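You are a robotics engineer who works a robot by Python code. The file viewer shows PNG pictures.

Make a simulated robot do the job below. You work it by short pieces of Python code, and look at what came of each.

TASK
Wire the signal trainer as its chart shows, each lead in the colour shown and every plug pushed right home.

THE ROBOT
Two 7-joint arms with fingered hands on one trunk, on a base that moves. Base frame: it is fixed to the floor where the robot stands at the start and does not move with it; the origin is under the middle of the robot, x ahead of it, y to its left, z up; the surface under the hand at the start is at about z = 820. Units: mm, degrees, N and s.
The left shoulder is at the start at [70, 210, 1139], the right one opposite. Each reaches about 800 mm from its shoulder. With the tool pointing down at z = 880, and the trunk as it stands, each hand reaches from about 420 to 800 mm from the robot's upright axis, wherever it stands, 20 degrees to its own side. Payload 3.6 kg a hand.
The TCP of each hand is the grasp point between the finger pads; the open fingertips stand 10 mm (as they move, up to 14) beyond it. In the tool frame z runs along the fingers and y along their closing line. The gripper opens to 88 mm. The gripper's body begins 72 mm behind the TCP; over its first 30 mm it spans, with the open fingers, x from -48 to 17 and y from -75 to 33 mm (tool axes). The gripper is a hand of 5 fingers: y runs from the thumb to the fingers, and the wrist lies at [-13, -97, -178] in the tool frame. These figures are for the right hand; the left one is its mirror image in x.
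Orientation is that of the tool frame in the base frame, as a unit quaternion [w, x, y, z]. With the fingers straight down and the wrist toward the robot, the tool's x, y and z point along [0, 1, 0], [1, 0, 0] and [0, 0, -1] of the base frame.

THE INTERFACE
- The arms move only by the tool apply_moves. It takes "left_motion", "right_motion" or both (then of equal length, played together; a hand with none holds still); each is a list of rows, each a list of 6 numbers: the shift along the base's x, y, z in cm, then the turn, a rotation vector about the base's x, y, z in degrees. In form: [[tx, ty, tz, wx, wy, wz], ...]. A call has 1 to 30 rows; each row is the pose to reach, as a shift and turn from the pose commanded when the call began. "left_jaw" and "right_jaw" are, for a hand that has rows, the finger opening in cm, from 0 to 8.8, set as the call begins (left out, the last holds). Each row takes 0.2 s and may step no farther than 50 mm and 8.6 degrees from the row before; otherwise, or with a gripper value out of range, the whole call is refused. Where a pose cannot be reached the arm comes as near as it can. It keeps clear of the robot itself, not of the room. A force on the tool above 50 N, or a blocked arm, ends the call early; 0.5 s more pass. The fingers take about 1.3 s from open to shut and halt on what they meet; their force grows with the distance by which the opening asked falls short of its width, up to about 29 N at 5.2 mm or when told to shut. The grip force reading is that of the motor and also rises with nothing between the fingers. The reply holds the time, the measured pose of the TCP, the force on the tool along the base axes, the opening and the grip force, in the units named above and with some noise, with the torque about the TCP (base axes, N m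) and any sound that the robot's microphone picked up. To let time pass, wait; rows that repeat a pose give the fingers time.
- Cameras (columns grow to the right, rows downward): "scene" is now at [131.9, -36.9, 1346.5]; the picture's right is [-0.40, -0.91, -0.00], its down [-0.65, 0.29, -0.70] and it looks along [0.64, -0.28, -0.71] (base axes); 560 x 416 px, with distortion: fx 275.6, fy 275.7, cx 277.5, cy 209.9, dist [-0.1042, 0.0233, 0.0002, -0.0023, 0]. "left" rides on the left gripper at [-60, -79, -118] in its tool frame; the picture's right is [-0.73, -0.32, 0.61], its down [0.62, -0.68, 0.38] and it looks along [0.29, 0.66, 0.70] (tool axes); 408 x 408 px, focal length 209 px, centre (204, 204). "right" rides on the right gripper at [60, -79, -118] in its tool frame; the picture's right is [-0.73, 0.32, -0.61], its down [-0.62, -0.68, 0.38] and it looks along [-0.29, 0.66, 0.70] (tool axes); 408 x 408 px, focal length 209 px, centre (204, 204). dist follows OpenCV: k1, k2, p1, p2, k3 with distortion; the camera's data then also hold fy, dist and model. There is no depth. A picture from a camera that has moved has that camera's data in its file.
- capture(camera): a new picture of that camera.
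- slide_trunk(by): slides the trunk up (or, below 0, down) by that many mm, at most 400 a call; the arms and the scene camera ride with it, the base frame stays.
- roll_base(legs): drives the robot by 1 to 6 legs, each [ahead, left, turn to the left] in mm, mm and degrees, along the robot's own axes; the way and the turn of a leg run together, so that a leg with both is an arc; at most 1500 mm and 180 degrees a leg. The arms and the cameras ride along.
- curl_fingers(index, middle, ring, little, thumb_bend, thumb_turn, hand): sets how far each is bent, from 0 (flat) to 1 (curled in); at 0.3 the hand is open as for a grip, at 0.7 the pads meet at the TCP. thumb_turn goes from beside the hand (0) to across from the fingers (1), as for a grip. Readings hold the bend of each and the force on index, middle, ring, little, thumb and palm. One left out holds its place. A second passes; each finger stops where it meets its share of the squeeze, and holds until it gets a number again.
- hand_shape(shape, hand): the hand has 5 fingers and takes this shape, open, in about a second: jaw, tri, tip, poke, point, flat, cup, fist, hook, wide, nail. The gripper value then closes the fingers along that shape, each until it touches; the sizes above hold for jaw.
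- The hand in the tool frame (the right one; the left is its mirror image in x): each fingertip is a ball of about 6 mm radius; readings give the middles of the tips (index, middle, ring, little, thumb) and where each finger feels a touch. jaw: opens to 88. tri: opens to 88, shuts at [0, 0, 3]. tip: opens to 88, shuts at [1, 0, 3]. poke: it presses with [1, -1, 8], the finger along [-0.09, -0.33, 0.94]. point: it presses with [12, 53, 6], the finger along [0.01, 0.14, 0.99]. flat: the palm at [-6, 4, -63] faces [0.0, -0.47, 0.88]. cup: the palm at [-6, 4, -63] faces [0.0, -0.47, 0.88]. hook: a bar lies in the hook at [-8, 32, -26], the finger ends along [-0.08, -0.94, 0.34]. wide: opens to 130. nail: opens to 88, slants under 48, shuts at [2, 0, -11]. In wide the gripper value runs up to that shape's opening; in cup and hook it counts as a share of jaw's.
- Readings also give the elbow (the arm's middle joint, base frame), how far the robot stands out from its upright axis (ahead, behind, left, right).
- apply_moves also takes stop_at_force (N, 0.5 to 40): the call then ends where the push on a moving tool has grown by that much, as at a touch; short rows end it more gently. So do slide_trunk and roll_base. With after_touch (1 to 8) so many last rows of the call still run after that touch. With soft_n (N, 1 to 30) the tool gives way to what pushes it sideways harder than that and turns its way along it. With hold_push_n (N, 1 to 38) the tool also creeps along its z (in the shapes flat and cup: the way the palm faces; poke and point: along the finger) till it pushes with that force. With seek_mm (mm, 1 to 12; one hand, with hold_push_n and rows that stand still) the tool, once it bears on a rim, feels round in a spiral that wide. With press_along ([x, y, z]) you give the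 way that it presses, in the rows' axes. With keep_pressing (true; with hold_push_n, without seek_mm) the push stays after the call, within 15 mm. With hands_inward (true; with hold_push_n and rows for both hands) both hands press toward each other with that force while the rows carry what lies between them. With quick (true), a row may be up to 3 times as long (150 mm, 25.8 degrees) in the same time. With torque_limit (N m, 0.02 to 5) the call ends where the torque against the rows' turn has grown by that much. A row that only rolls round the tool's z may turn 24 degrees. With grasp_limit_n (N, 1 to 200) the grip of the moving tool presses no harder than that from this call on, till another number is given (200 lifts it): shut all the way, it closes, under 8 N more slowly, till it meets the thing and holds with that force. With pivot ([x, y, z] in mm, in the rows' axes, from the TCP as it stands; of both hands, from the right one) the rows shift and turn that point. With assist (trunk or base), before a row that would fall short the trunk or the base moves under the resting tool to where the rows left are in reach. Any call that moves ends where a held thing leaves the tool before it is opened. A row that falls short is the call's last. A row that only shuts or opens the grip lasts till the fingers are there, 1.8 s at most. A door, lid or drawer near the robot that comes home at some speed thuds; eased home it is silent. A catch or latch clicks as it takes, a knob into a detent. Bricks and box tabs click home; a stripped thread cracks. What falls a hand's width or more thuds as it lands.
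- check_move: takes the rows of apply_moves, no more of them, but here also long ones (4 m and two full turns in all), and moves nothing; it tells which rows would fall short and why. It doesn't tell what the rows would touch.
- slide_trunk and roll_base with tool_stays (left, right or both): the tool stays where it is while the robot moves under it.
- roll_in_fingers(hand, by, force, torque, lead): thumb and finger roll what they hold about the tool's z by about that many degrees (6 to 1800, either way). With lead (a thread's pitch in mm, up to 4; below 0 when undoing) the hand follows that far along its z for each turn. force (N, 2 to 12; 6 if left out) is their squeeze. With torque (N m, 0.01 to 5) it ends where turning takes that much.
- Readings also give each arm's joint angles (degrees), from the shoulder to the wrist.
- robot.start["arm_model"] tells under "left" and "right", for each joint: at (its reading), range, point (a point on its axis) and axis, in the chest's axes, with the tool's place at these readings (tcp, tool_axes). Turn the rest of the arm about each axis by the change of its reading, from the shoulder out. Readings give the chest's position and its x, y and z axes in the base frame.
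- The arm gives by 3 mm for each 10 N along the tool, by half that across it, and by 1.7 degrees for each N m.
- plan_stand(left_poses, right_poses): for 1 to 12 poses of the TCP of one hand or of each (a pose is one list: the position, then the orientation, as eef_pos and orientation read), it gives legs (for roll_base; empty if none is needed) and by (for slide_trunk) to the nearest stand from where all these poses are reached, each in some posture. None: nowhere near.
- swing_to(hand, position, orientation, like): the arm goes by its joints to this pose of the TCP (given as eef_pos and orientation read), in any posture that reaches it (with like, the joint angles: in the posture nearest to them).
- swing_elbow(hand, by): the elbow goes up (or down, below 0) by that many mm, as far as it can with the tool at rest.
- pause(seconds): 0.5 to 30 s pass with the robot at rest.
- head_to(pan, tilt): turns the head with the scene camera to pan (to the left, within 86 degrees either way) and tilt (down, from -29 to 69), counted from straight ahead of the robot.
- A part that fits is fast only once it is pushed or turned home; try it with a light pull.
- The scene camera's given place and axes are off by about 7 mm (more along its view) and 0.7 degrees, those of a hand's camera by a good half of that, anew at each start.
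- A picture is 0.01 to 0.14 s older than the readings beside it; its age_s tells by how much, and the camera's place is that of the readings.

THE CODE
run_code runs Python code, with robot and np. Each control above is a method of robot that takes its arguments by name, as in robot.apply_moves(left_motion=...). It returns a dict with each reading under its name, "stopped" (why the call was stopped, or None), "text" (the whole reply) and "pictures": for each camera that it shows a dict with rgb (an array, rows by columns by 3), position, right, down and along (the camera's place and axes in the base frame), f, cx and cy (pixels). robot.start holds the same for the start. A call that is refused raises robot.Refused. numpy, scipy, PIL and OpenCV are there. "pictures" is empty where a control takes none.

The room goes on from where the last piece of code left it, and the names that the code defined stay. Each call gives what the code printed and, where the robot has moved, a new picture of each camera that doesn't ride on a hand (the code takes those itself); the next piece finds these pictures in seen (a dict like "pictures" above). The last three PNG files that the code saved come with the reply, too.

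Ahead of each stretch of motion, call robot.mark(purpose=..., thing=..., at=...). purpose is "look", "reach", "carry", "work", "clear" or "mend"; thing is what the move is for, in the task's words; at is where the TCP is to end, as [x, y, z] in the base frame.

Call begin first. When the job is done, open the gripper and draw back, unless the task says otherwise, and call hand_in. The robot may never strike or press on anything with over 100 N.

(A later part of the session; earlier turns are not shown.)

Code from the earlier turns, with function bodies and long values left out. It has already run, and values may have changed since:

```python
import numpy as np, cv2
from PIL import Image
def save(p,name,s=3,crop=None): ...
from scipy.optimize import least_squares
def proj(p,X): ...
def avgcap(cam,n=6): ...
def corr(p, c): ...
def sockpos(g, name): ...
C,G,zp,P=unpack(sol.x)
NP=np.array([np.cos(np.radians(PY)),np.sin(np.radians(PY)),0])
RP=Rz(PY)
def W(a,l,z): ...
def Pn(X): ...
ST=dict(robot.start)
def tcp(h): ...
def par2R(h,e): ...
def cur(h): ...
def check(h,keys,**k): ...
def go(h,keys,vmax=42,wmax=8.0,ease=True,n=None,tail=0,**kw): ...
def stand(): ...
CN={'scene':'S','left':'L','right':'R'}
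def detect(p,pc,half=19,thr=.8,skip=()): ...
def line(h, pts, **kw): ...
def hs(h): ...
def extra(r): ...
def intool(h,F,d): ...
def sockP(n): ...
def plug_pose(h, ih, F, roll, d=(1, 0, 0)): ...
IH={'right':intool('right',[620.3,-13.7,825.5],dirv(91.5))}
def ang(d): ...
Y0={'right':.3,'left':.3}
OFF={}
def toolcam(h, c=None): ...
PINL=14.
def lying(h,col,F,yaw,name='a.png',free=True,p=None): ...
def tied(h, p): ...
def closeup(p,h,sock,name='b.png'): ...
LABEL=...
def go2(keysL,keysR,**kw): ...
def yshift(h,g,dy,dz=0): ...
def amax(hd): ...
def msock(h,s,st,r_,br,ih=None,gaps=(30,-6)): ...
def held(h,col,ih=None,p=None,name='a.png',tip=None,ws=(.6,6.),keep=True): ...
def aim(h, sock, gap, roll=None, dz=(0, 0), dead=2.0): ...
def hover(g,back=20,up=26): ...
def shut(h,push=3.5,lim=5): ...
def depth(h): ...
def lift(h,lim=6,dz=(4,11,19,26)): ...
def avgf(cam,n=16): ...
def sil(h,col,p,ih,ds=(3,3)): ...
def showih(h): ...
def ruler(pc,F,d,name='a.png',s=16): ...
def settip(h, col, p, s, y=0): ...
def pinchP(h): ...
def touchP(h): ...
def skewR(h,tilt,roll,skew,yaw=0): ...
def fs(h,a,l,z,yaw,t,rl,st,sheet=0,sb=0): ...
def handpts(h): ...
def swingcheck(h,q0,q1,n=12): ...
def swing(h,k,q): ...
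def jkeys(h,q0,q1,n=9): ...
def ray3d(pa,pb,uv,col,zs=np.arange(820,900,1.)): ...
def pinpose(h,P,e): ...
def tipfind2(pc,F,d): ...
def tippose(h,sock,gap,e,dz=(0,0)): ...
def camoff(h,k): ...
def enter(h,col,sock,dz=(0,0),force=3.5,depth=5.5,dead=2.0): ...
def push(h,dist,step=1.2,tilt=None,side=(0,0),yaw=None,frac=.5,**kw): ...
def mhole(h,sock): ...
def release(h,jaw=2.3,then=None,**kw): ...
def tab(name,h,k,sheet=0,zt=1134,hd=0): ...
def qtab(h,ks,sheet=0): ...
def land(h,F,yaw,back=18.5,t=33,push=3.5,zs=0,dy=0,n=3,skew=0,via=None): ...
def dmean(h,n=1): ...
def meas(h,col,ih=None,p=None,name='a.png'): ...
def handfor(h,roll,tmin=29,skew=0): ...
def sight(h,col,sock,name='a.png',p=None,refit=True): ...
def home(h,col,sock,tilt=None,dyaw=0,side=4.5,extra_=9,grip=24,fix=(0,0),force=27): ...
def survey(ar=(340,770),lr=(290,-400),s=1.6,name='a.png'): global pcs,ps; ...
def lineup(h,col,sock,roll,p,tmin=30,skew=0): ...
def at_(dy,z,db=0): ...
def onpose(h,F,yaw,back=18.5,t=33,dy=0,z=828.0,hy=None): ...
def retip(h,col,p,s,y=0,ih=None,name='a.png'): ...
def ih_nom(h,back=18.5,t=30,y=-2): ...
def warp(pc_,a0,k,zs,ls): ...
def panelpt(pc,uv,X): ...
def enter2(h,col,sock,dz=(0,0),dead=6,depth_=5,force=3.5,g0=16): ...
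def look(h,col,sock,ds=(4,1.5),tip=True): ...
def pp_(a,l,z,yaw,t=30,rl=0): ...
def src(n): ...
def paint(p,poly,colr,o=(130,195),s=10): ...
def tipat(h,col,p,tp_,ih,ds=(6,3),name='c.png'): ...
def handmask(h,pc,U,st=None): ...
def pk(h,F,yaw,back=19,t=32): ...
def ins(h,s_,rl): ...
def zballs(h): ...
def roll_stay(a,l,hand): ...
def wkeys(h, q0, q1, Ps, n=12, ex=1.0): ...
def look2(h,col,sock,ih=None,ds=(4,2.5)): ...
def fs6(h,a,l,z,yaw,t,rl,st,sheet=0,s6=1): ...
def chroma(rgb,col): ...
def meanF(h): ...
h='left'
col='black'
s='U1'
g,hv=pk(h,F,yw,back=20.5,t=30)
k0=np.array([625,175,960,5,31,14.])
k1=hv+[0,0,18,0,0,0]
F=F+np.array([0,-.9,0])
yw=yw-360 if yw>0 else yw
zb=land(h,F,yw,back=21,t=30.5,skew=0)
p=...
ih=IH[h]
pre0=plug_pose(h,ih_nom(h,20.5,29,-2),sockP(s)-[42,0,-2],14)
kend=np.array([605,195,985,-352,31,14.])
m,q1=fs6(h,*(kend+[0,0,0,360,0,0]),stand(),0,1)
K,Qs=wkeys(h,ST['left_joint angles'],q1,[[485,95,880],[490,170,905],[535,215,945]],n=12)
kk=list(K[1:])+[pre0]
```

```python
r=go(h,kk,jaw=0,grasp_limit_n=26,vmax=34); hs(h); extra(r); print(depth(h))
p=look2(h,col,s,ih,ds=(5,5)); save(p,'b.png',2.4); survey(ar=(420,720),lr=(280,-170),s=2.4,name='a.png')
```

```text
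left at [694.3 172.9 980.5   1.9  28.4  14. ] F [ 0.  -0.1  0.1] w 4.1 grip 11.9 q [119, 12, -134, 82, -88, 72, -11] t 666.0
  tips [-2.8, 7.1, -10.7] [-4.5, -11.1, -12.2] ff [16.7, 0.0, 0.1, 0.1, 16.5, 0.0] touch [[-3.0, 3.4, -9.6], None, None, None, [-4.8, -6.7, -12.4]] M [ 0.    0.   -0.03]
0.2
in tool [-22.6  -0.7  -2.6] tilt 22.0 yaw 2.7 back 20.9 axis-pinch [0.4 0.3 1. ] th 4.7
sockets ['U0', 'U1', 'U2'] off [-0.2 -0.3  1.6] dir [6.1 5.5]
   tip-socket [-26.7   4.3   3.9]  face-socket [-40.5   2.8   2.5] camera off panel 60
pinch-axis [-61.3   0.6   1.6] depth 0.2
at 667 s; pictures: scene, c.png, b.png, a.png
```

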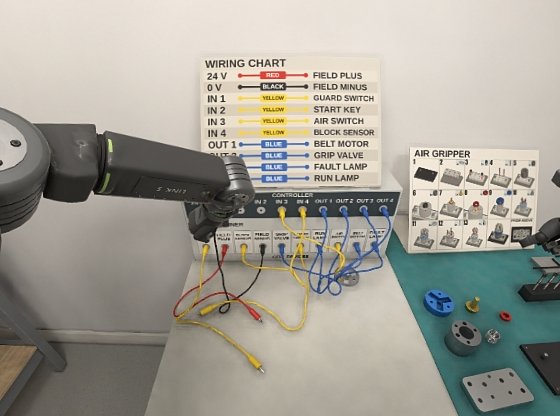

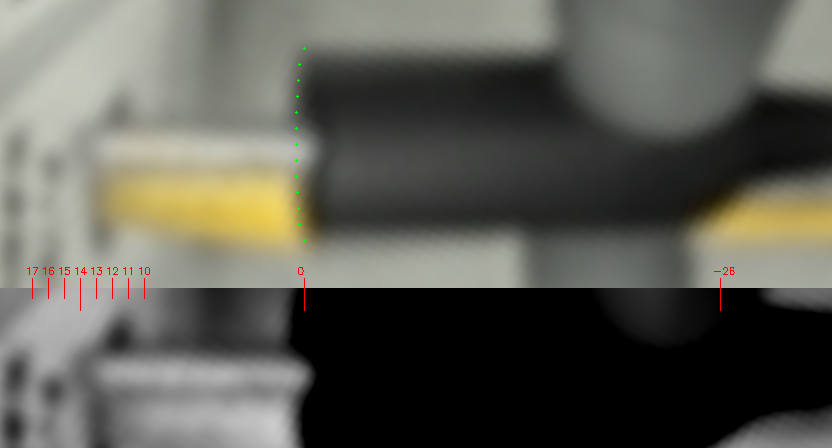

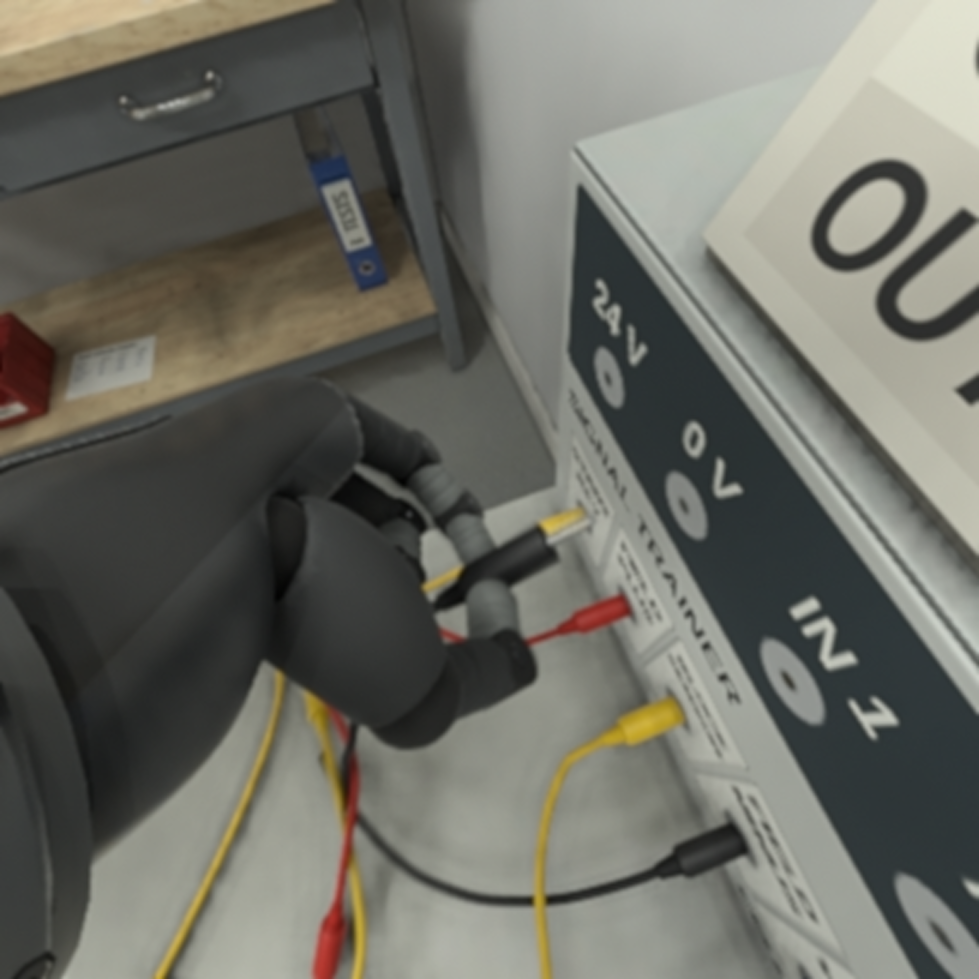

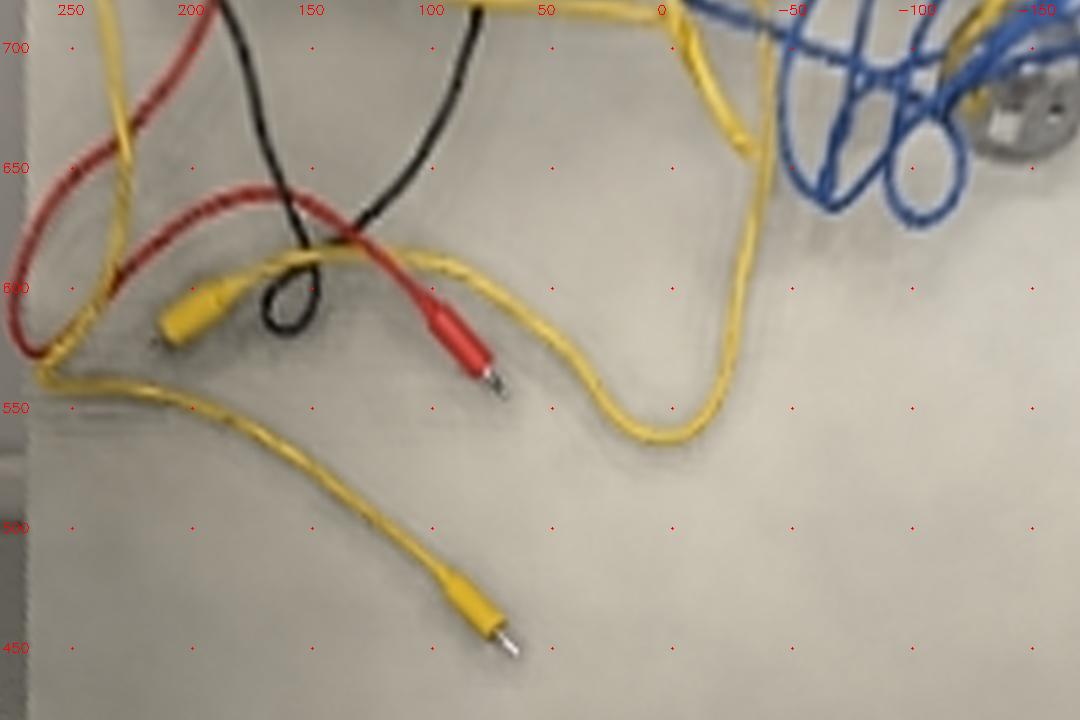

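```python
IH[h]=ih_nom(h,20.5,18,2)
e=np.array([0.,26,14]); k=tippose(h,s,25,e); print(k.round(1))
r=go(h,[k],vmax=9); hs(h)
p=avgcap(h,8)
for t0 in (10,18,26):
    pc,F_,d_=sil(h,col,p,ih_nom(h,20.5,t0,2),ds=(6,10)); showih(h)
pc,F_,d_=sil(h,col,p,ih_nom(h,20.5,16,2),ds=(6,6)); showih(h); ruler(pc,F_,d_,'c.png'); _=sight(h,col,s,p=p,refit=False); closeup(p,h,s)
```

```text
[709.9 169.9 974.4   0.   26.   14. ]
left at [710.8 170.6 972.9  -0.2  26.3  13.7] F [ 0.8  0.  -0.1] w 4.4 grip 12.2 q [116, 11, -133, 77, -87, 72, -18] t 668.4
  tips [-3.7, 6.6, -9.5] [-3.5, -11.9, -12.5] ff [10.9, 0.0, 0.1, 0.1, 10.9, 0.0] touch [[-3.7, 4.6, -9.9], None, None, None, [-2.5, -7.6, -12.2]] M [ 0.03 -0.   -0.04]
in tool [-24.3  -3.2  -4.9] tilt 16.4 yaw -2.1 back 21.5 axis-pinch [-0.   0.3  0. ] th -2.3
in tool [-23.9  -2.4  -3.7] tilt 20.1 yaw -0.2 back 21.5 axis-pinch [-0.1  0.3 -0.2] th 1.9
in tool [-23.1  -1.7  -2.7] tilt 24.0 yaw 1.6 back 21.2 axis-pinch [-0.2  0.3 -0.4] th 6.0
in tool [-24.3  -2.8  -4.3] tilt 18.3 yaw -1.3 back 21.7 axis-pinch [-0.   0.3 -0.1] th -0.1
sockets ['U0', 'U1', 'U2'] off [0.9 0.6 0.7] dir [0.4 8.1]
   tip-socket [-9.9 -2.8 -0.1]  face-socket [-23.8  -2.9  -2.1] camera off panel 42
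at 669 s; pictures: scene, c.png, a.png, b.png
```

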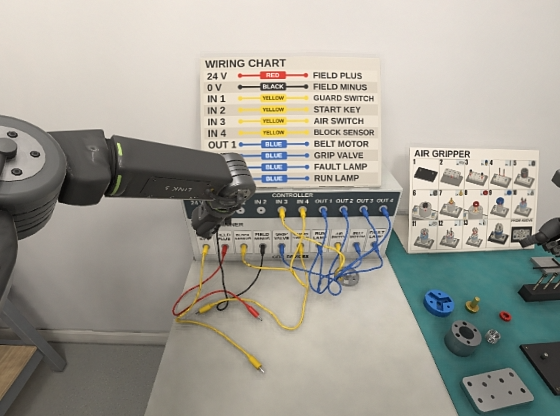

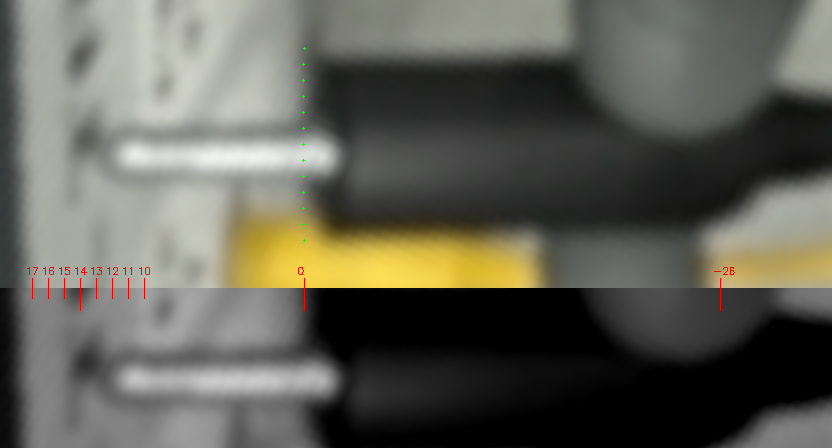

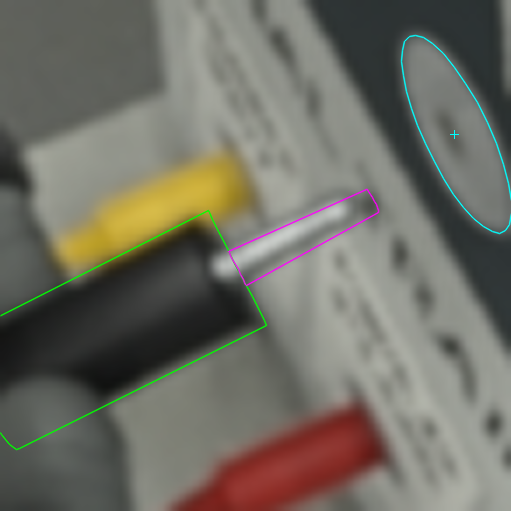

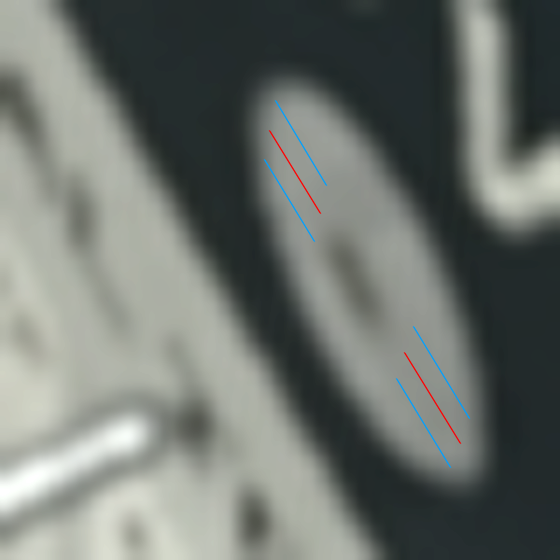

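```python
def manual(h,p,s_root,s_tip,y_root,y_tip,th,dep=1.0,name='c.png'):
    # readings on the last ruler picture (made for IH[h]); th: angle of the axis out of the picture's plane
    pc=corr(tied(h,p),C[CN[h]]); pp,R=tcp(h); F,d=pp+R@IH[h][0],R@IH[h][1]; v=F-pc['position']; n=np.cross(d,v); n/=np.linalg.norm(n)
    u0=proj(pc,F+s_root*d+y_root*n)[0]; u1=proj(pc,F+s_tip*d+y_tip*n)[0]; ub=proj(pc,F-18*d+(y_root+(y_root-y_tip)*.0)*n)[0]
    T=np.array(ST[h+'_fingertips']); pm=(T[0]+T[4])/2; a=np.cross(d,[0,0,1.]); a/=np.linalg.norm(a); b=np.cross(a,d)
    def mk(x):
        dd=d+x[3]*a+x[4]*b; return F+x[:3],dd/np.linalg.norm(dd)
    def rs(x):
        f,dd=mk(x); ft,dt=R.T@(f-pp),R.T@dd; q=ft+((pm-ft)@dt)*dt; vv=f-pc['position']; e0=proj(pc,[f,f-18*dd]); w=e0[1]-e0[0]; w=np.array([-w[1],w[0]])/np.linalg.norm(w)
        nn=np.array([0,0,1.])-dt*dt[2]; nn/=np.linalg.norm(nn)
        return np.r_[(proj(pc,f)[0]-u0)/.5,(proj(pc,f+PINL*dd)[0]-u1)/.5,(ub-e0[0])@w/.7,(np.degrees(np.arcsin(vv@dd/np.linalg.norm(vv)))-th)/2,(q[1]-pm[1]-Y0[h])/.5,((q-pm)@nn-dep)/.8]
    s_=least_squares(rs,np.zeros(5)); f,dd=mk(s_.x); IH[h]=intool(h,Pn(f),Pn(dd)); print(s_.fun.round(1)); showih(h); ruler(pc,f,dd,name)
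manual(h,p,-1.85,12.7,.6,.7,-13); _=sight(h,col,s,p=p,refit=False)
for t_,rl in ((8,14),(8,28),(12,14),(12,28),(16,20)):
    e=np.array([5.,t_,rl]); k=tippose(h,s,14,e); m,q=fs6(h,*k,stand(),0,1); print(t_,rl,k.round(1),ang(par2R(h,e)@IH[h][1]),round(m),q.round(),'cam %.0f'%camoff(h,k))
```

```text
[ 0.4  0.1 -0.4 -0.   0.8 -0.   0.8 -0.9]
in tool [-23.7  -4.4  -8.1] tilt 7.4 yaw -6.9 back 20.4 axis-pinch [-0.1  0.7  0.3] th -13.0
sockets ['U0', 'U1', 'U2'] off [0.9 0.6 0.7] dir [-2.7 20. ]
   tip-socket [-12.8  -4.2   6.2]  face-socket [-25.9  -3.6   1.4] camera off panel 42
8 14 [718.  174.  977.2   5.    8.   14. ] [-1.5  2.3] 0 [ 113.   -0. -144.   49.  -58.   81.  -48.] cam -10
8 28 [718.3 170.9 976.8   5.    8.   28. ] [-0.8  3.8] 8 [ 114.    9. -138.   56.  -56.   73.  -48.] cam -7
12 14 [719.  173.5 974.8   5.   12.   14. ] [-0.6  6.1] 3 [ 115.    1. -144.   54.  -61.   77.  -42.] cam -2
12 28 [719.3 169.8 974.6   5.   12.   28. ] [1.1 7.3] 10 [ 114.   12. -134.   61.  -63.   71.  -41.] cam 0
16 20 [720.2 171.2 972.3   5.   16.   20. ] [ 1.4 10.4] 8 [ 115.    7. -139.   62.  -66.   71.  -34.] cam 7
at 669 s; pictures: c.png, a.png
```

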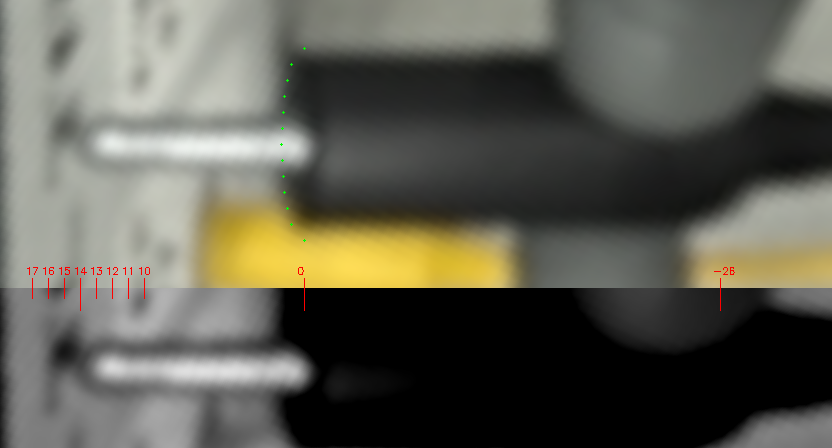

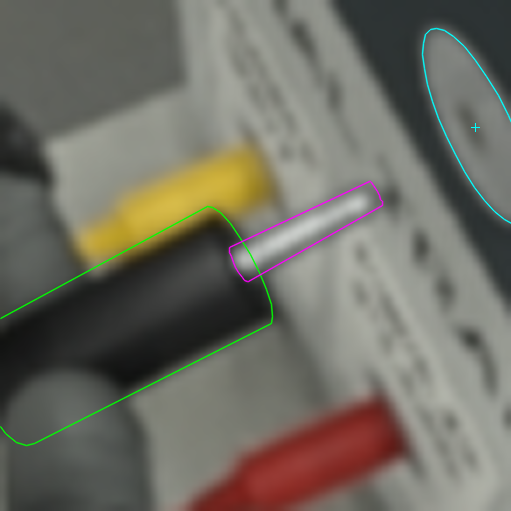

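```python
e=np.array([4.,21,17]); k=tippose(h,s,17.5,e)
camp=k[:3]+Pn(par2R(h,e)@toolcam(h)['position']); u=camp-(sockP(s)+OFF[h]); u[0]=0; u/=np.linalg.norm(u); print(u.round(2),ang(par2R(h,e)@IH[h][1]),camoff(h,k))
k=tippose(h,s,17.5,e,dz=-2.5*u[1:]); r=go(h,[k],vmax=7,jaw=0,grasp_limit_n=200); hs(h)
p=avgcap(h,8); pc=corr(tied(h,p),C[CN[h]]); pp,R=tcp(h); ruler(pc,pp+R@IH[h][0],R@IH[h][1],'c.png'); _=sight(h,col,s,p=p,refit=False); closeup(p,h,s)
```

```text
[ 0.   -0.27  0.96] [ 1.3 15. ] 20.033438536650692
left at [718.2 170.4 968.2   4.5  20.6  17.4] F [ 0.2 -0.1 -0.4] w 4.5 grip 13.1 q [113, 11, -130, 68, -81, 75, -25] t 669.7
  tips [-2.7, 7.4, -10.2] [-3.5, -11.9, -12.5] ff [12.1, 0.0, 0.0, 0.0, 11.7, 0.0] touch [[-3.0, 3.5, -9.8], None, None, None, [-3.2, -7.8, -11.7]] M [0.05 0.   0.  ]
sockets ['U1', 'U2'] off [ 0.7 -1.4  1.4] dir [ 1.8 14.7]
   tip-socket [-3.3  0.9 -2.3]  face-socket [-16.8   0.5  -5.8] camera off panel 18
at 671 s; pictures: scene, c.png, a.png, b.png
```

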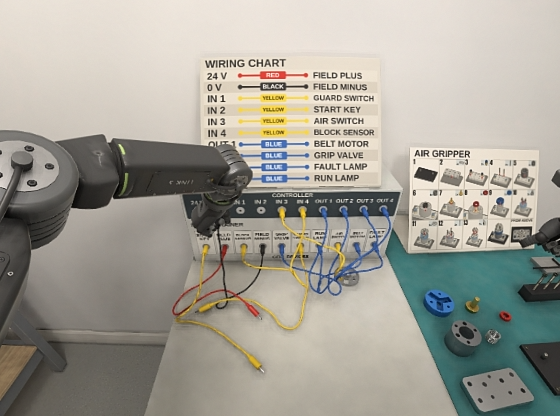

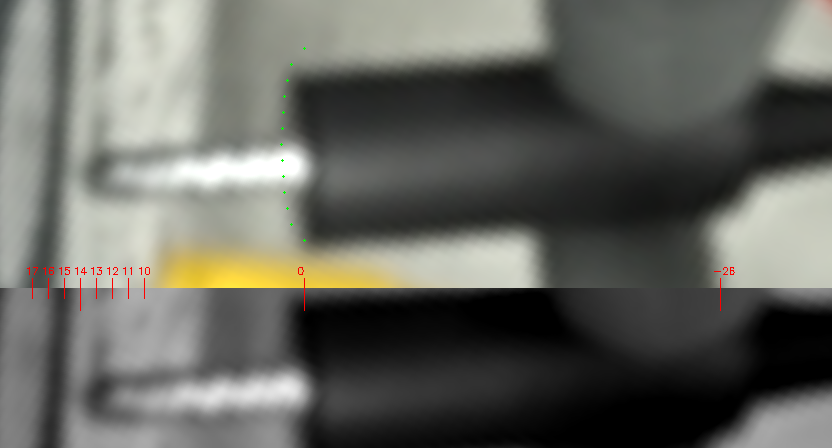

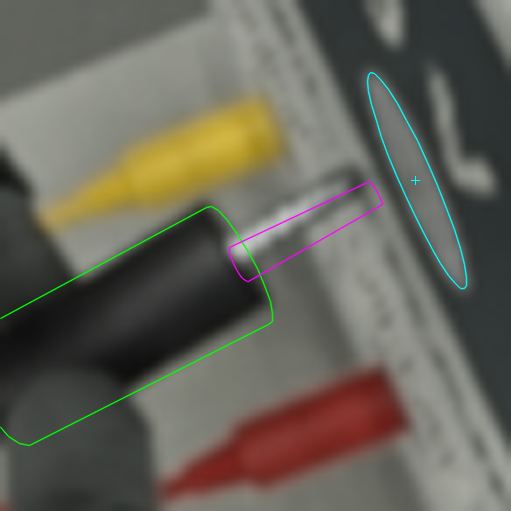

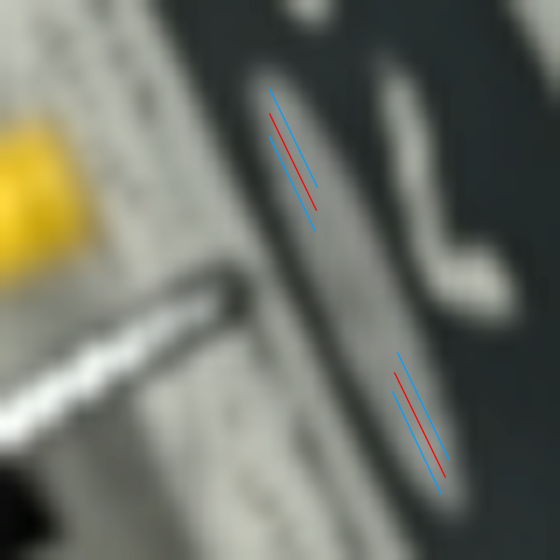

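```python
manual(h,p,-.1,13.8,1.3,1.9,-11.5); _=sight(h,col,s,p=p,refit=False,name=None)
e=cur(h)[3:].copy()
robot.mark(purpose='work',thing='black plug into '+LABEL[s],at=list(W(*aim(h,s,0)[:3])))
pts=[tippose(h,s,g_,e,dz=-2.3*u[1:]) for g_ in (16.3,15.2,14.4,13.7,13.0,12.3,11.6)]
r=line(h,pts,stop_at_force=1.8); hs(h); print('pinch-axis',(pinchP(h)-sockP(s)-OFF[h]).round(1))
p=avgcap(h,8); pc=corr(tied(h,p),C[CN[h]]); pp,R=tcp(h); ruler(pc,pp+R@IH[h][0],R@IH[h][1],'c.png'); _=sight(h,col,s,p=p,refit=False); closeup(p,h,s)
```

```text
[-0.2 -0.1  0.1 -0.   1.3  0.   1.  -1. ]
in tool [-23.7  -2.9  -8.4] tilt 7.6 yaw -4.2 back 20.8 axis-pinch [-0.   0.8  0.2] th -11.5
sockets ['U1', 'U2'] off [ 0.7 -1.4  1.4] dir [ 4.4 13.7]
   tip-socket [-3.5  2.9 -2.7]  face-socket [-17.1   1.9  -6. ] camera off panel 18
STOPPED: stopped in row 6 (left hand): the force on the tool changed by as much as was asked; the commanded pose now lies on the row's line, as far along as the tool got
left at [720.7 169.3 967.6   4.5  20.8  17.4] F [-0.8  0.5 -1.1] w 4.8 grip 15.6 q [112, 10, -130, 66, -81, 75, -25] t 672.4
  tips [-2.7, 7.4, -10.2] [-1.6, -11.1, -11.9] ff [14.6, 0.0, 0.0, 0.0, 14.1, 0.0] touch [[-3.4, 4.2, -9.7], None, None, None, [-1.8, -8.4, -10.8]] M [ 0.06 -0.03  0.02]
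pinch-axis [-35.6  -1.4 -11.8]
sockets ['U2'] off [ 0.7 -1.4  1.4] dir [ 4.4 13.8]
   tip-socket [-1.1  1.8 -3.2]  face-socket [-14.6   0.7  -6.5] camera off panel 16
at 672 s; pictures: scene, c.png, a.png, b.png
```

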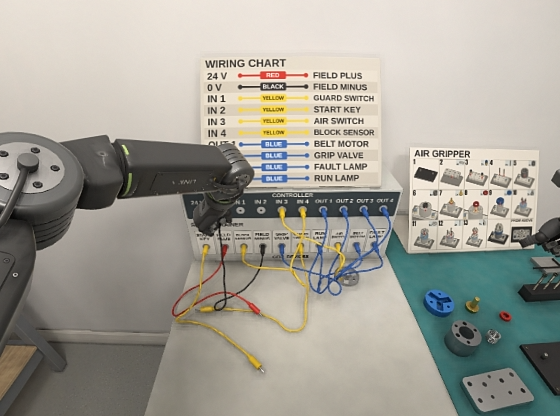

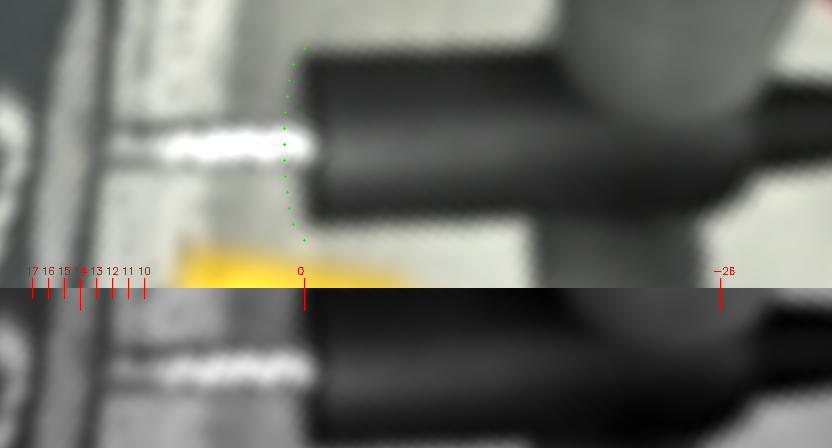

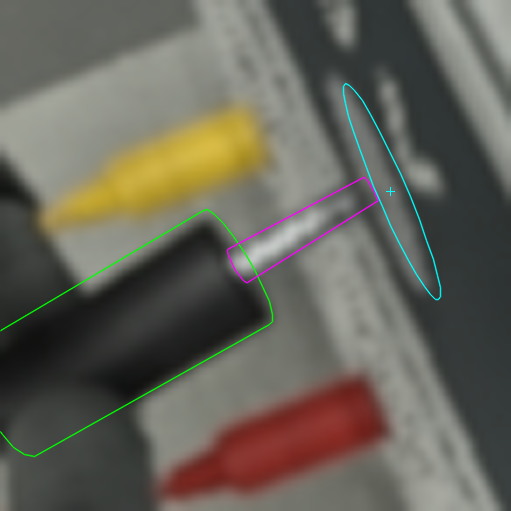

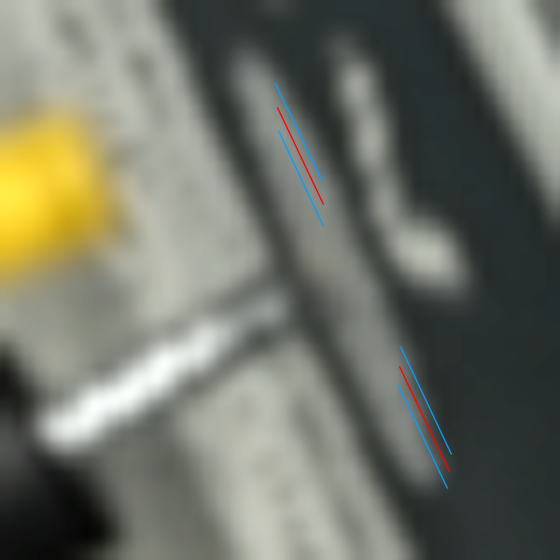

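```python
r=line(h,[cur(h)]*3,hold_push_n=2,press_along=[float(x) for x in NP]); hs(h); print('pinch-axis',(pinchP(h)-sockP(s)-OFF[h]).round(1))
p=avgcap(h,10); pc=corr(tied(h,p),C[CN[h]]); pp,R=tcp(h); ruler(pc,pp+R@IH[h][0],R@IH[h][1],'c.png'); _=sight(h,col,s,p=p,refit=False); closeup(p,h,s)
ps=avgcap('scene',10); Image.fromarray(cv2.resize(ps['rgb'][180:250,190:270],None,fx=10,fy=10,interpolation=cv2.INTER_CUBIC)).save('a.png')
```

```text
left at [720.6 169.3 967.8   4.5  20.8  17.4] F [-1.1  0.9 -0.2] w 4.5 grip 12.6 q [112, 10, -130, 66, -81, 75, -25] t 673.2
  tips [-5.1, 7.0, -10.2] [-1.3, -11.9, -11.8] ff [11.5, 0.0, 0.1, 0.0, 11.4, 0.0] touch [[-3.9, 4.0, -10.1], None, None, None, [-1.8, -8.3, -11.1]] M [-0.01 -0.02  0.  ]
pinch-axis [-34.6  -1.8 -11.1]
sockets ['U2'] off [ 0.7 -1.4  1.4] dir [ 4.4 13.8]
   tip-socket [-1.2  1.7 -3. ]  face-socket [-14.7   0.7  -6.3] camera off panel 16
at 673 s; pictures: scene, c.png, b.png, a.png
```

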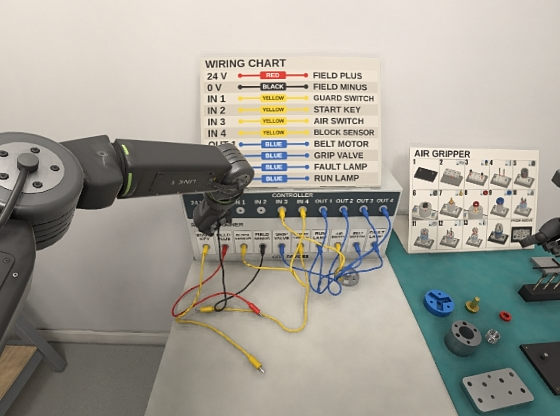

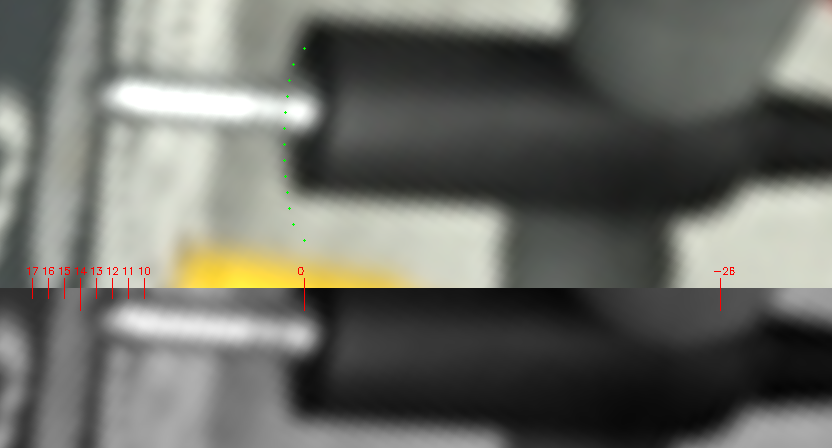

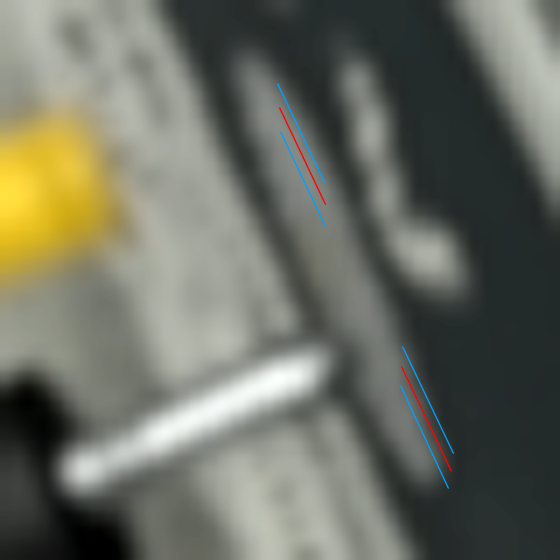

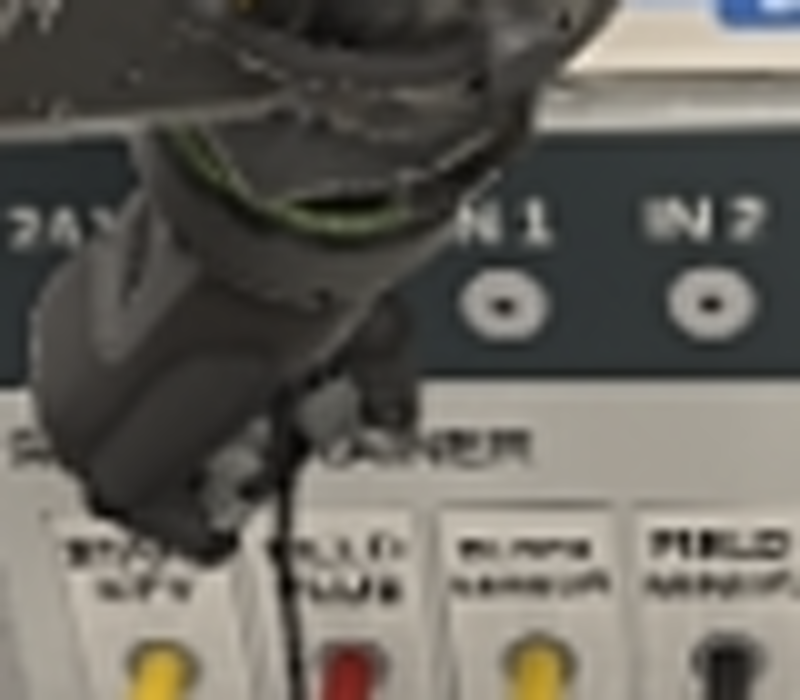

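```python
manual(h,p,-.5,13.3,-2.1,-3.1,-13.5); 
# the ring's own image gives the panel: refresh the offset from it
_=sight(h,col,s,p=p,refit=False,name=None)
pc=corr(tied(h,p),C[CN[h]]); det=detect(p,pc,half=30,thr=.6); print({k_:(v[0].round(1),round(v[1],2)) for k_,v in det.items()}, proj(pc,sockpos(G,s)+RP@OFF[h]).round(1))
```

```text
[ 0.3  0.9 -0.1 -0.5 -1.   0.  -0.4  0.4]
in tool [-22.8  -4.8  -7.2] tilt 7.3 yaw -7.1 back 20.0 axis-pinch [0.2 0.1 1.3] th -13.5
sockets ['U2'] off [ 0.7 -1.4  1.4] dir [ 1.5 14.9]
   tip-socket [-1.4 -1.2 -3.6]  face-socket [-14.9  -1.6  -7.2] camera off panel 16
{'U0': (array([217. , 150.3]), 0.82), 'U1': (array([246.3, 212.2]), 0.84), 'U2': (array([286. , 296.7]), 0.89), 'L2': (array([266.5, 288.8]), 0.63)} [[248.4 213.8]]
at 673 s; pictures: c.png
```

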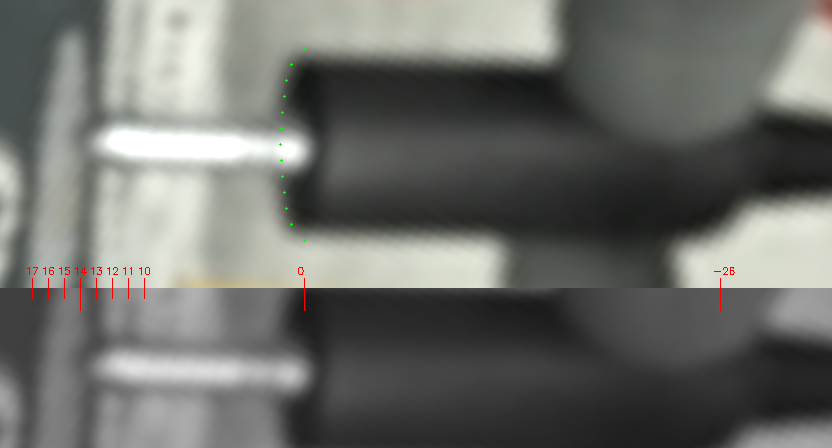

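```python
_det=detect; DTHR=None
def detect(p,pc,half=19,thr=.8,skip=()):
    o=_det(p,pc,half=half if DTHR is None else 30,thr=thr if DTHR is None else DTHR,skip=skip)
    return o if DTHR is None else {k:v for k,v in o.items() if k in ('U0','U1','U2','U3') and k not in PLUGGED}
PLUGGED=set(); DTHR=.75
_=sight(h,col,s,p=p,refit=False,name=None)
c=cur(h); e=c[3:].copy(); NPl=[float(x) for x in NP]
k=tippose(h,s,14.6,e,dz=-3.0*u[1:]); print((k-c).round(1))
r=line(h,[k,k,k,k,k],hold_push_n=2,press_along=NPl); hs(h); print('pinch-axis',(pinchP(h)-sockP(s)-OFF[h]).round(1))
p=avgcap(h,10); pc=corr(tied(h,p),C[CN[h]]); pp,R=tcp(h); ruler(pc,pp+R@IH[h][0],R@IH[h][1],'c.png'); _=sight(h,col,s,p=p,refit=False); closeup(p,h,s)
```

```text
sockets ['U0', 'U1', 'U2'] off [-0.   0.1  1.3] dir [ 1.5 14.9]
   tip-socket [-0.6 -2.7 -3.5]  face-socket [-14.2  -3.   -7.2] camera off panel 16
[0.  3.5 0.7 0.  0.  0. ]
left at [721.5 173.  968.9   4.5  20.8  17.4] F [-0.9  0.6  0.7] w 5.5 grip 13.5 q [112, 11, -130, 66, -81, 75, -26] t 674.9
  tips [-3.1, 7.4, -10.3] [-1.3, -11.9, -11.8] ff [13.1, 0.0, 0.0, 0.0, 13.3, 0.0] touch [[-3.5, 4.9, -10.6], None, None, None, [-3.0, -8.6, -12.3]] M [ 0.   -0.04  0.  ]
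pinch-axis [-33.9   0.5 -10.3]
sockets ['U0', 'U1', 'U2'] off [0.6 0.1 1.1] dir [ 1.5 14.9]
   tip-socket [-0.4  1.  -2.2]  face-socket [-13.9   0.7  -5.8] camera off panel 15
at 675 s; pictures: scene, c.png, a.png, b.png
```

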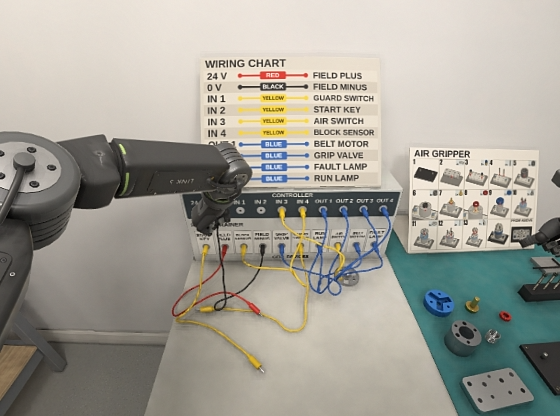

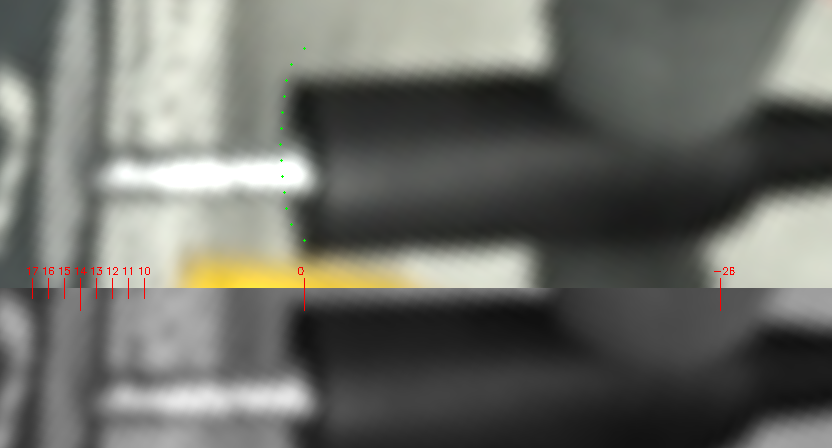

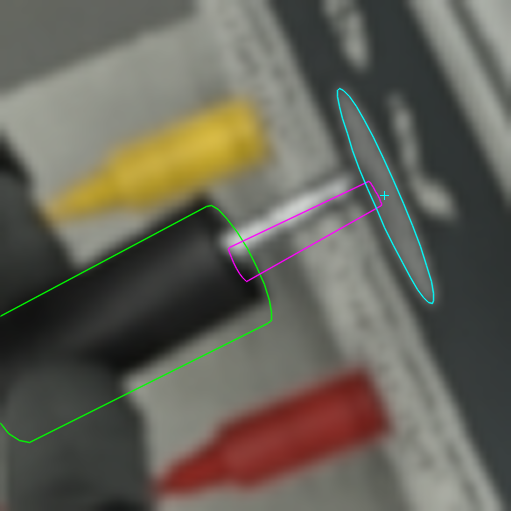

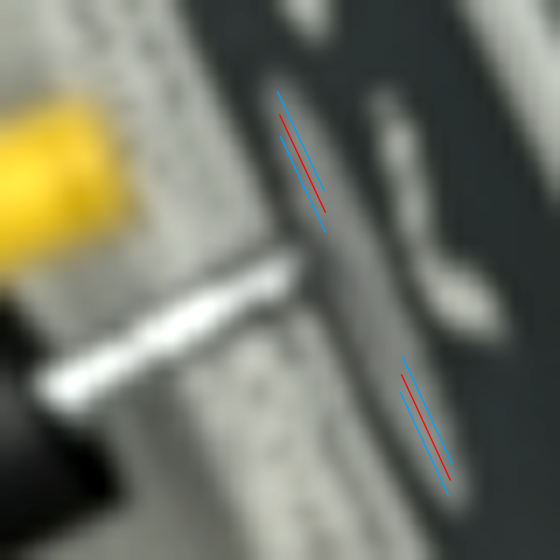

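```python
manual(h,p,-.3,13.7,1.7,2.0,-13); _=sight(h,col,s,p=p,refit=False,name=None)
c=cur(h); k=tippose(h,s,14.2,e,dz=-3.0*u[1:]); d_l=k[1]-c[1]; print((k-c).round(1))
k=c+[0,d_l,0,0,0,0]
r=line(h,[c+[-1.2,d_l*.3,0,0,0,0],k+[-1.2,0,0,0,0,0],k+[-.4,0,0,0,0,0],k])
c=cur(h); r=line(h,[c+np.r_[u*x,0,0,0] for x in (0,.8,1.6,2.4,3.2,4,4.8,5.6,6.4)],hold_push_n=2.5,press_along=NPl); hs(h); extra(r); print('pinch-axis',(pinchP(h)-sockP(s)-OFF[h]).round(1))
p=avgcap(h,10); pc=corr(tied(h,p),C[CN[h]]); pp,R=tcp(h); ruler(pc,pp+R@IH[h][0],R@IH[h][1],'c.png'); _=sight(h,col,s,p=p,refit=False); closeup(p,h,s)
```

```text
[-0.   0.1  0.  -0.1  1.  -0.   0.9 -0.9]
in tool [-22.8  -3.5  -8.2] tilt 7.1 yaw -5.6 back 20.8 axis-pinch [-0.   0.8  0.3] th -13.0
sockets ['U0', 'U1', 'U2'] off [0.6 0.1 1.1] dir [ 3.2 14.7]
   tip-socket [-0.9  3.  -1.6]  face-socket [-14.4   2.2  -5.2] camera off panel 15
[ 0.7 -2.1 -1.3  0.   0.   0. ]
left at [720.9 169.7 968.6   4.5  20.8  17.4] F [-0.8 -0.3 -1.3] w 5.5 grip 13.0 q [112, 10, -130, 66, -81, 75, -25] t 675.8
left at [723.4 168.9 974.3   4.5  20.8  17.4] F [-0.7  0.7 -1.2] w 4.6 grip 16.5 q [112, 10, -129, 65, -81, 76, -26] t 678.3
  tips [-3.9, 7.1, -10.2] [-3.3, -11.0, -11.8] ff [15.9, 0.0, 0.0, 0.1, 15.6, 0.0] touch [[-4.3, 4.0, -10.2], None, None, None, [-2.9, -6.4, -12.5]] M [-0.02  0.03 -0.01]
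pinch-axis [-31.4  -3.2  -4.3]
sockets ['U0', 'U1', 'U2'] off [ 0.9 -0.1  1. ] dir [ 3.2 14.7]
   tip-socket [ 0.8 -1.   3.8]  face-socket [-12.7  -1.7   0.2] camera off panel 14
at 678 s; pictures: scene, c.png, a.png, b.png
```

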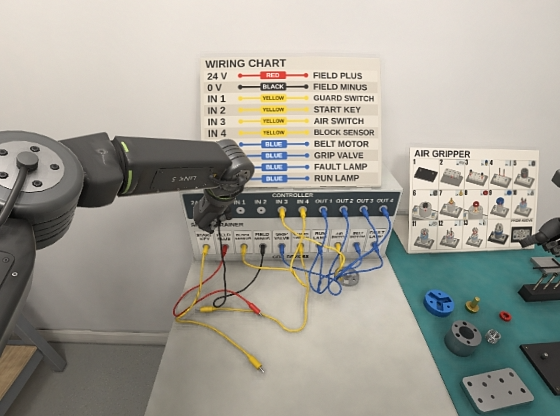

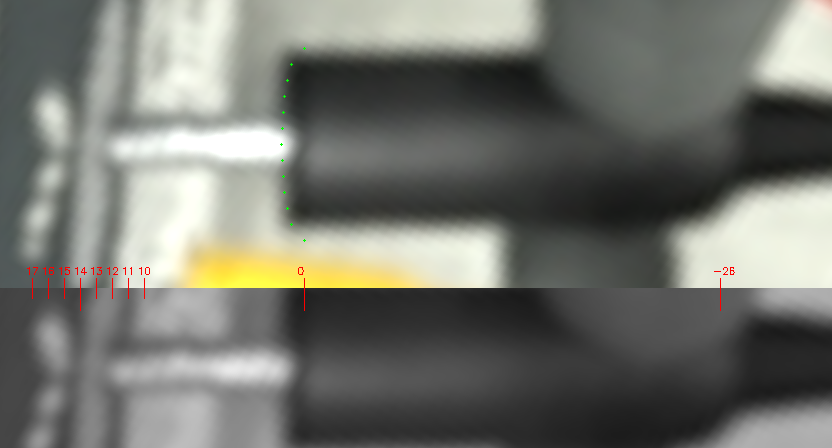

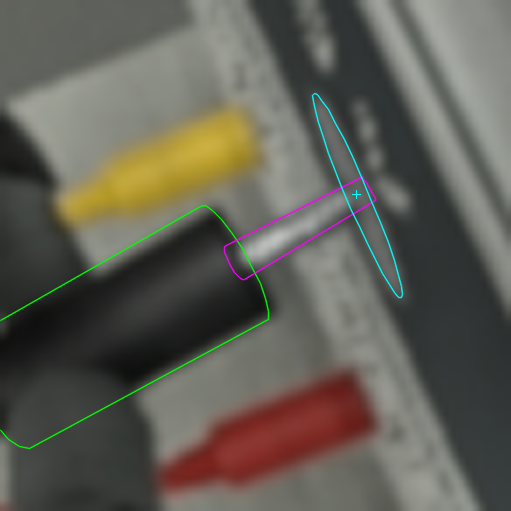

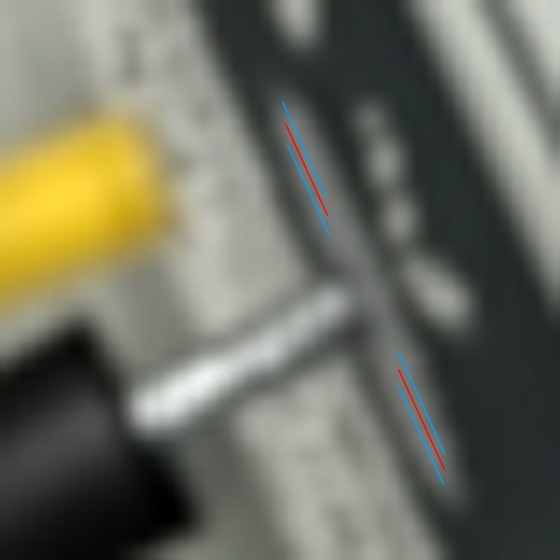

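```python
c=cur(h); P0=pinchP(h); tgt=sockP(s)+OFF[h]; pts=[]
for w_ in np.linspace(.125,1,8):
    ee=c[3:]+(np.array([3.,27,17])-c[3:])*w_
    pts.append(pinpose(h,[P0[0]+.5*w_,P0[1]+(tgt[1]-.3-P0[1])*w_,P0[2]+(tgt[2]+1.0-P0[2])*w_],ee))
r=line(h,pts,hold_push_n=3.5,press_along=NPl,jaw=0,grasp_limit_n=12); hs(h); extra(r); print('pinch-axis',(pinchP(h)-sockP(s)-OFF[h]).round(1),mhole(h,s))
p=look2(h,col,s,ih_nom(h,20,25,-3),ds=(5,3))
```

```text
left at [724.4 172.5 979.1   2.8  26.9  16.8] F [-2.7  1.  -2.8] w 5.4 grip 12.1 q [115, 11, -131, 71, -86, 72, -19] t 680.6
  tips [-4.5, 6.8, -9.9] [-2.9, -11.9, -12.4] ff [12.5, 0.0, 0.1, 0.0, 9.8, 0.1] touch [[-5.9, 3.7, -8.4], None, None, None, [-3.5, -8.2, -11.1]] M [-0.02 -0.01  0.02]
pinch-axis [-31.8  -0.1   0.8] [ -5. -60. -13.]
in tool [-21.5  -3.3  -2.1] tilt 25.6 yaw -3.1 back 20.0 axis-pinch [0.2 0.3 0.5] th 4.4
sockets ['U0', 'U1', 'U2'] off [-0.7  0.2  0.8] dir [0.3 2.2]
   tip-socket [ 3.7 -0.1  1.7]  face-socket [-10.3  -0.1   1.2] camera off panel 26
pinch-axis [-30.2  -0.4   1. ] depth 0.7
at 681 s; pictures: scene, a.png, c.png, b.png
```

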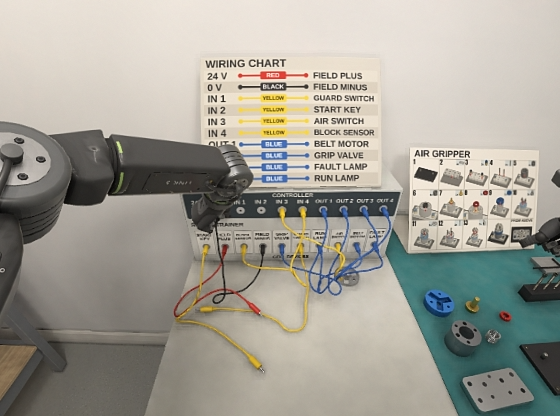

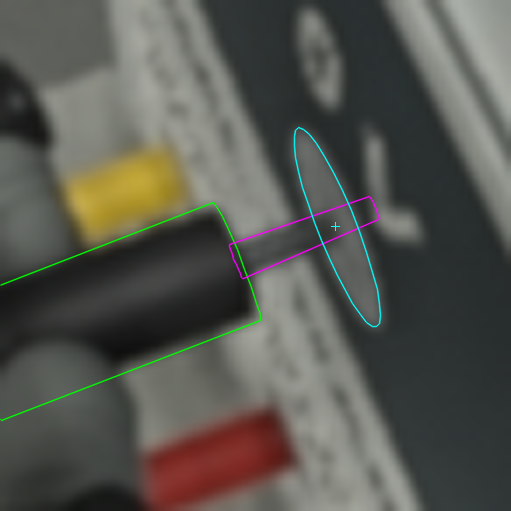

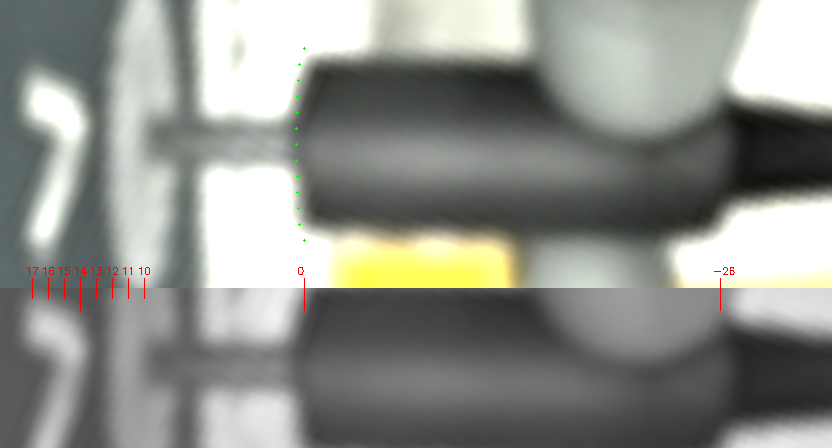

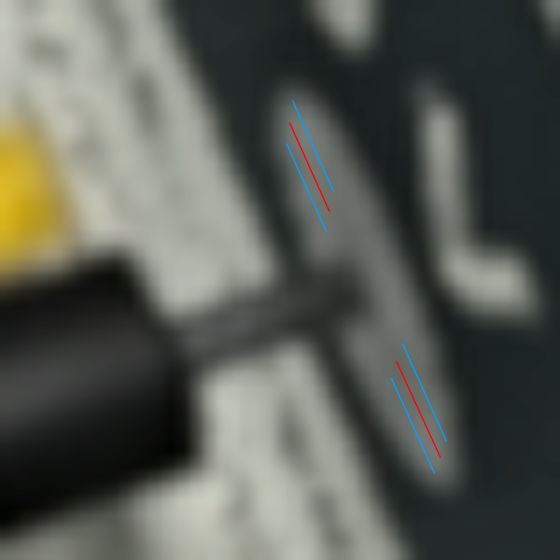

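```python
ok=home(h,col,s,tilt=27,dyaw=0,fix=(0,0)); print(ok)
```

```text
left at [741.  169.3 981.4   3.1  27.   16.8] F [-18.2   4.4  -5.3] w 4.5 grip 24.5 q [112, 9, -130, 64, -85, 73, -23] t 683.4
  tips [-3.2, 8.0, -9.6] [0.3, -9.5, -13.2] ff [26.7, 0.0, 0.1, 0.0, 19.9, 0.1] touch [[-2.3, 6.0, -8.8], None, None, None, [-1.0, -6.2, -11.2]] M [-0.1  -0.13  0.08]
  > heard: snap
M at hole [-38. -39. -52.]
moved in hand [-1.4  1.6 -0. ] 2.0 deg sockets [] off [-0.7  0.2  0.8] dir [1.1 4.1]
   tip-socket [21.4 -1.2  4.7]  face-socket [ 7.5 -1.4  3.7] camera off panel 9
pinch-axis [-15.9  -2.2   2.1] 1.1
True
at 683 s; pictures: scene, a.png, b.png
```

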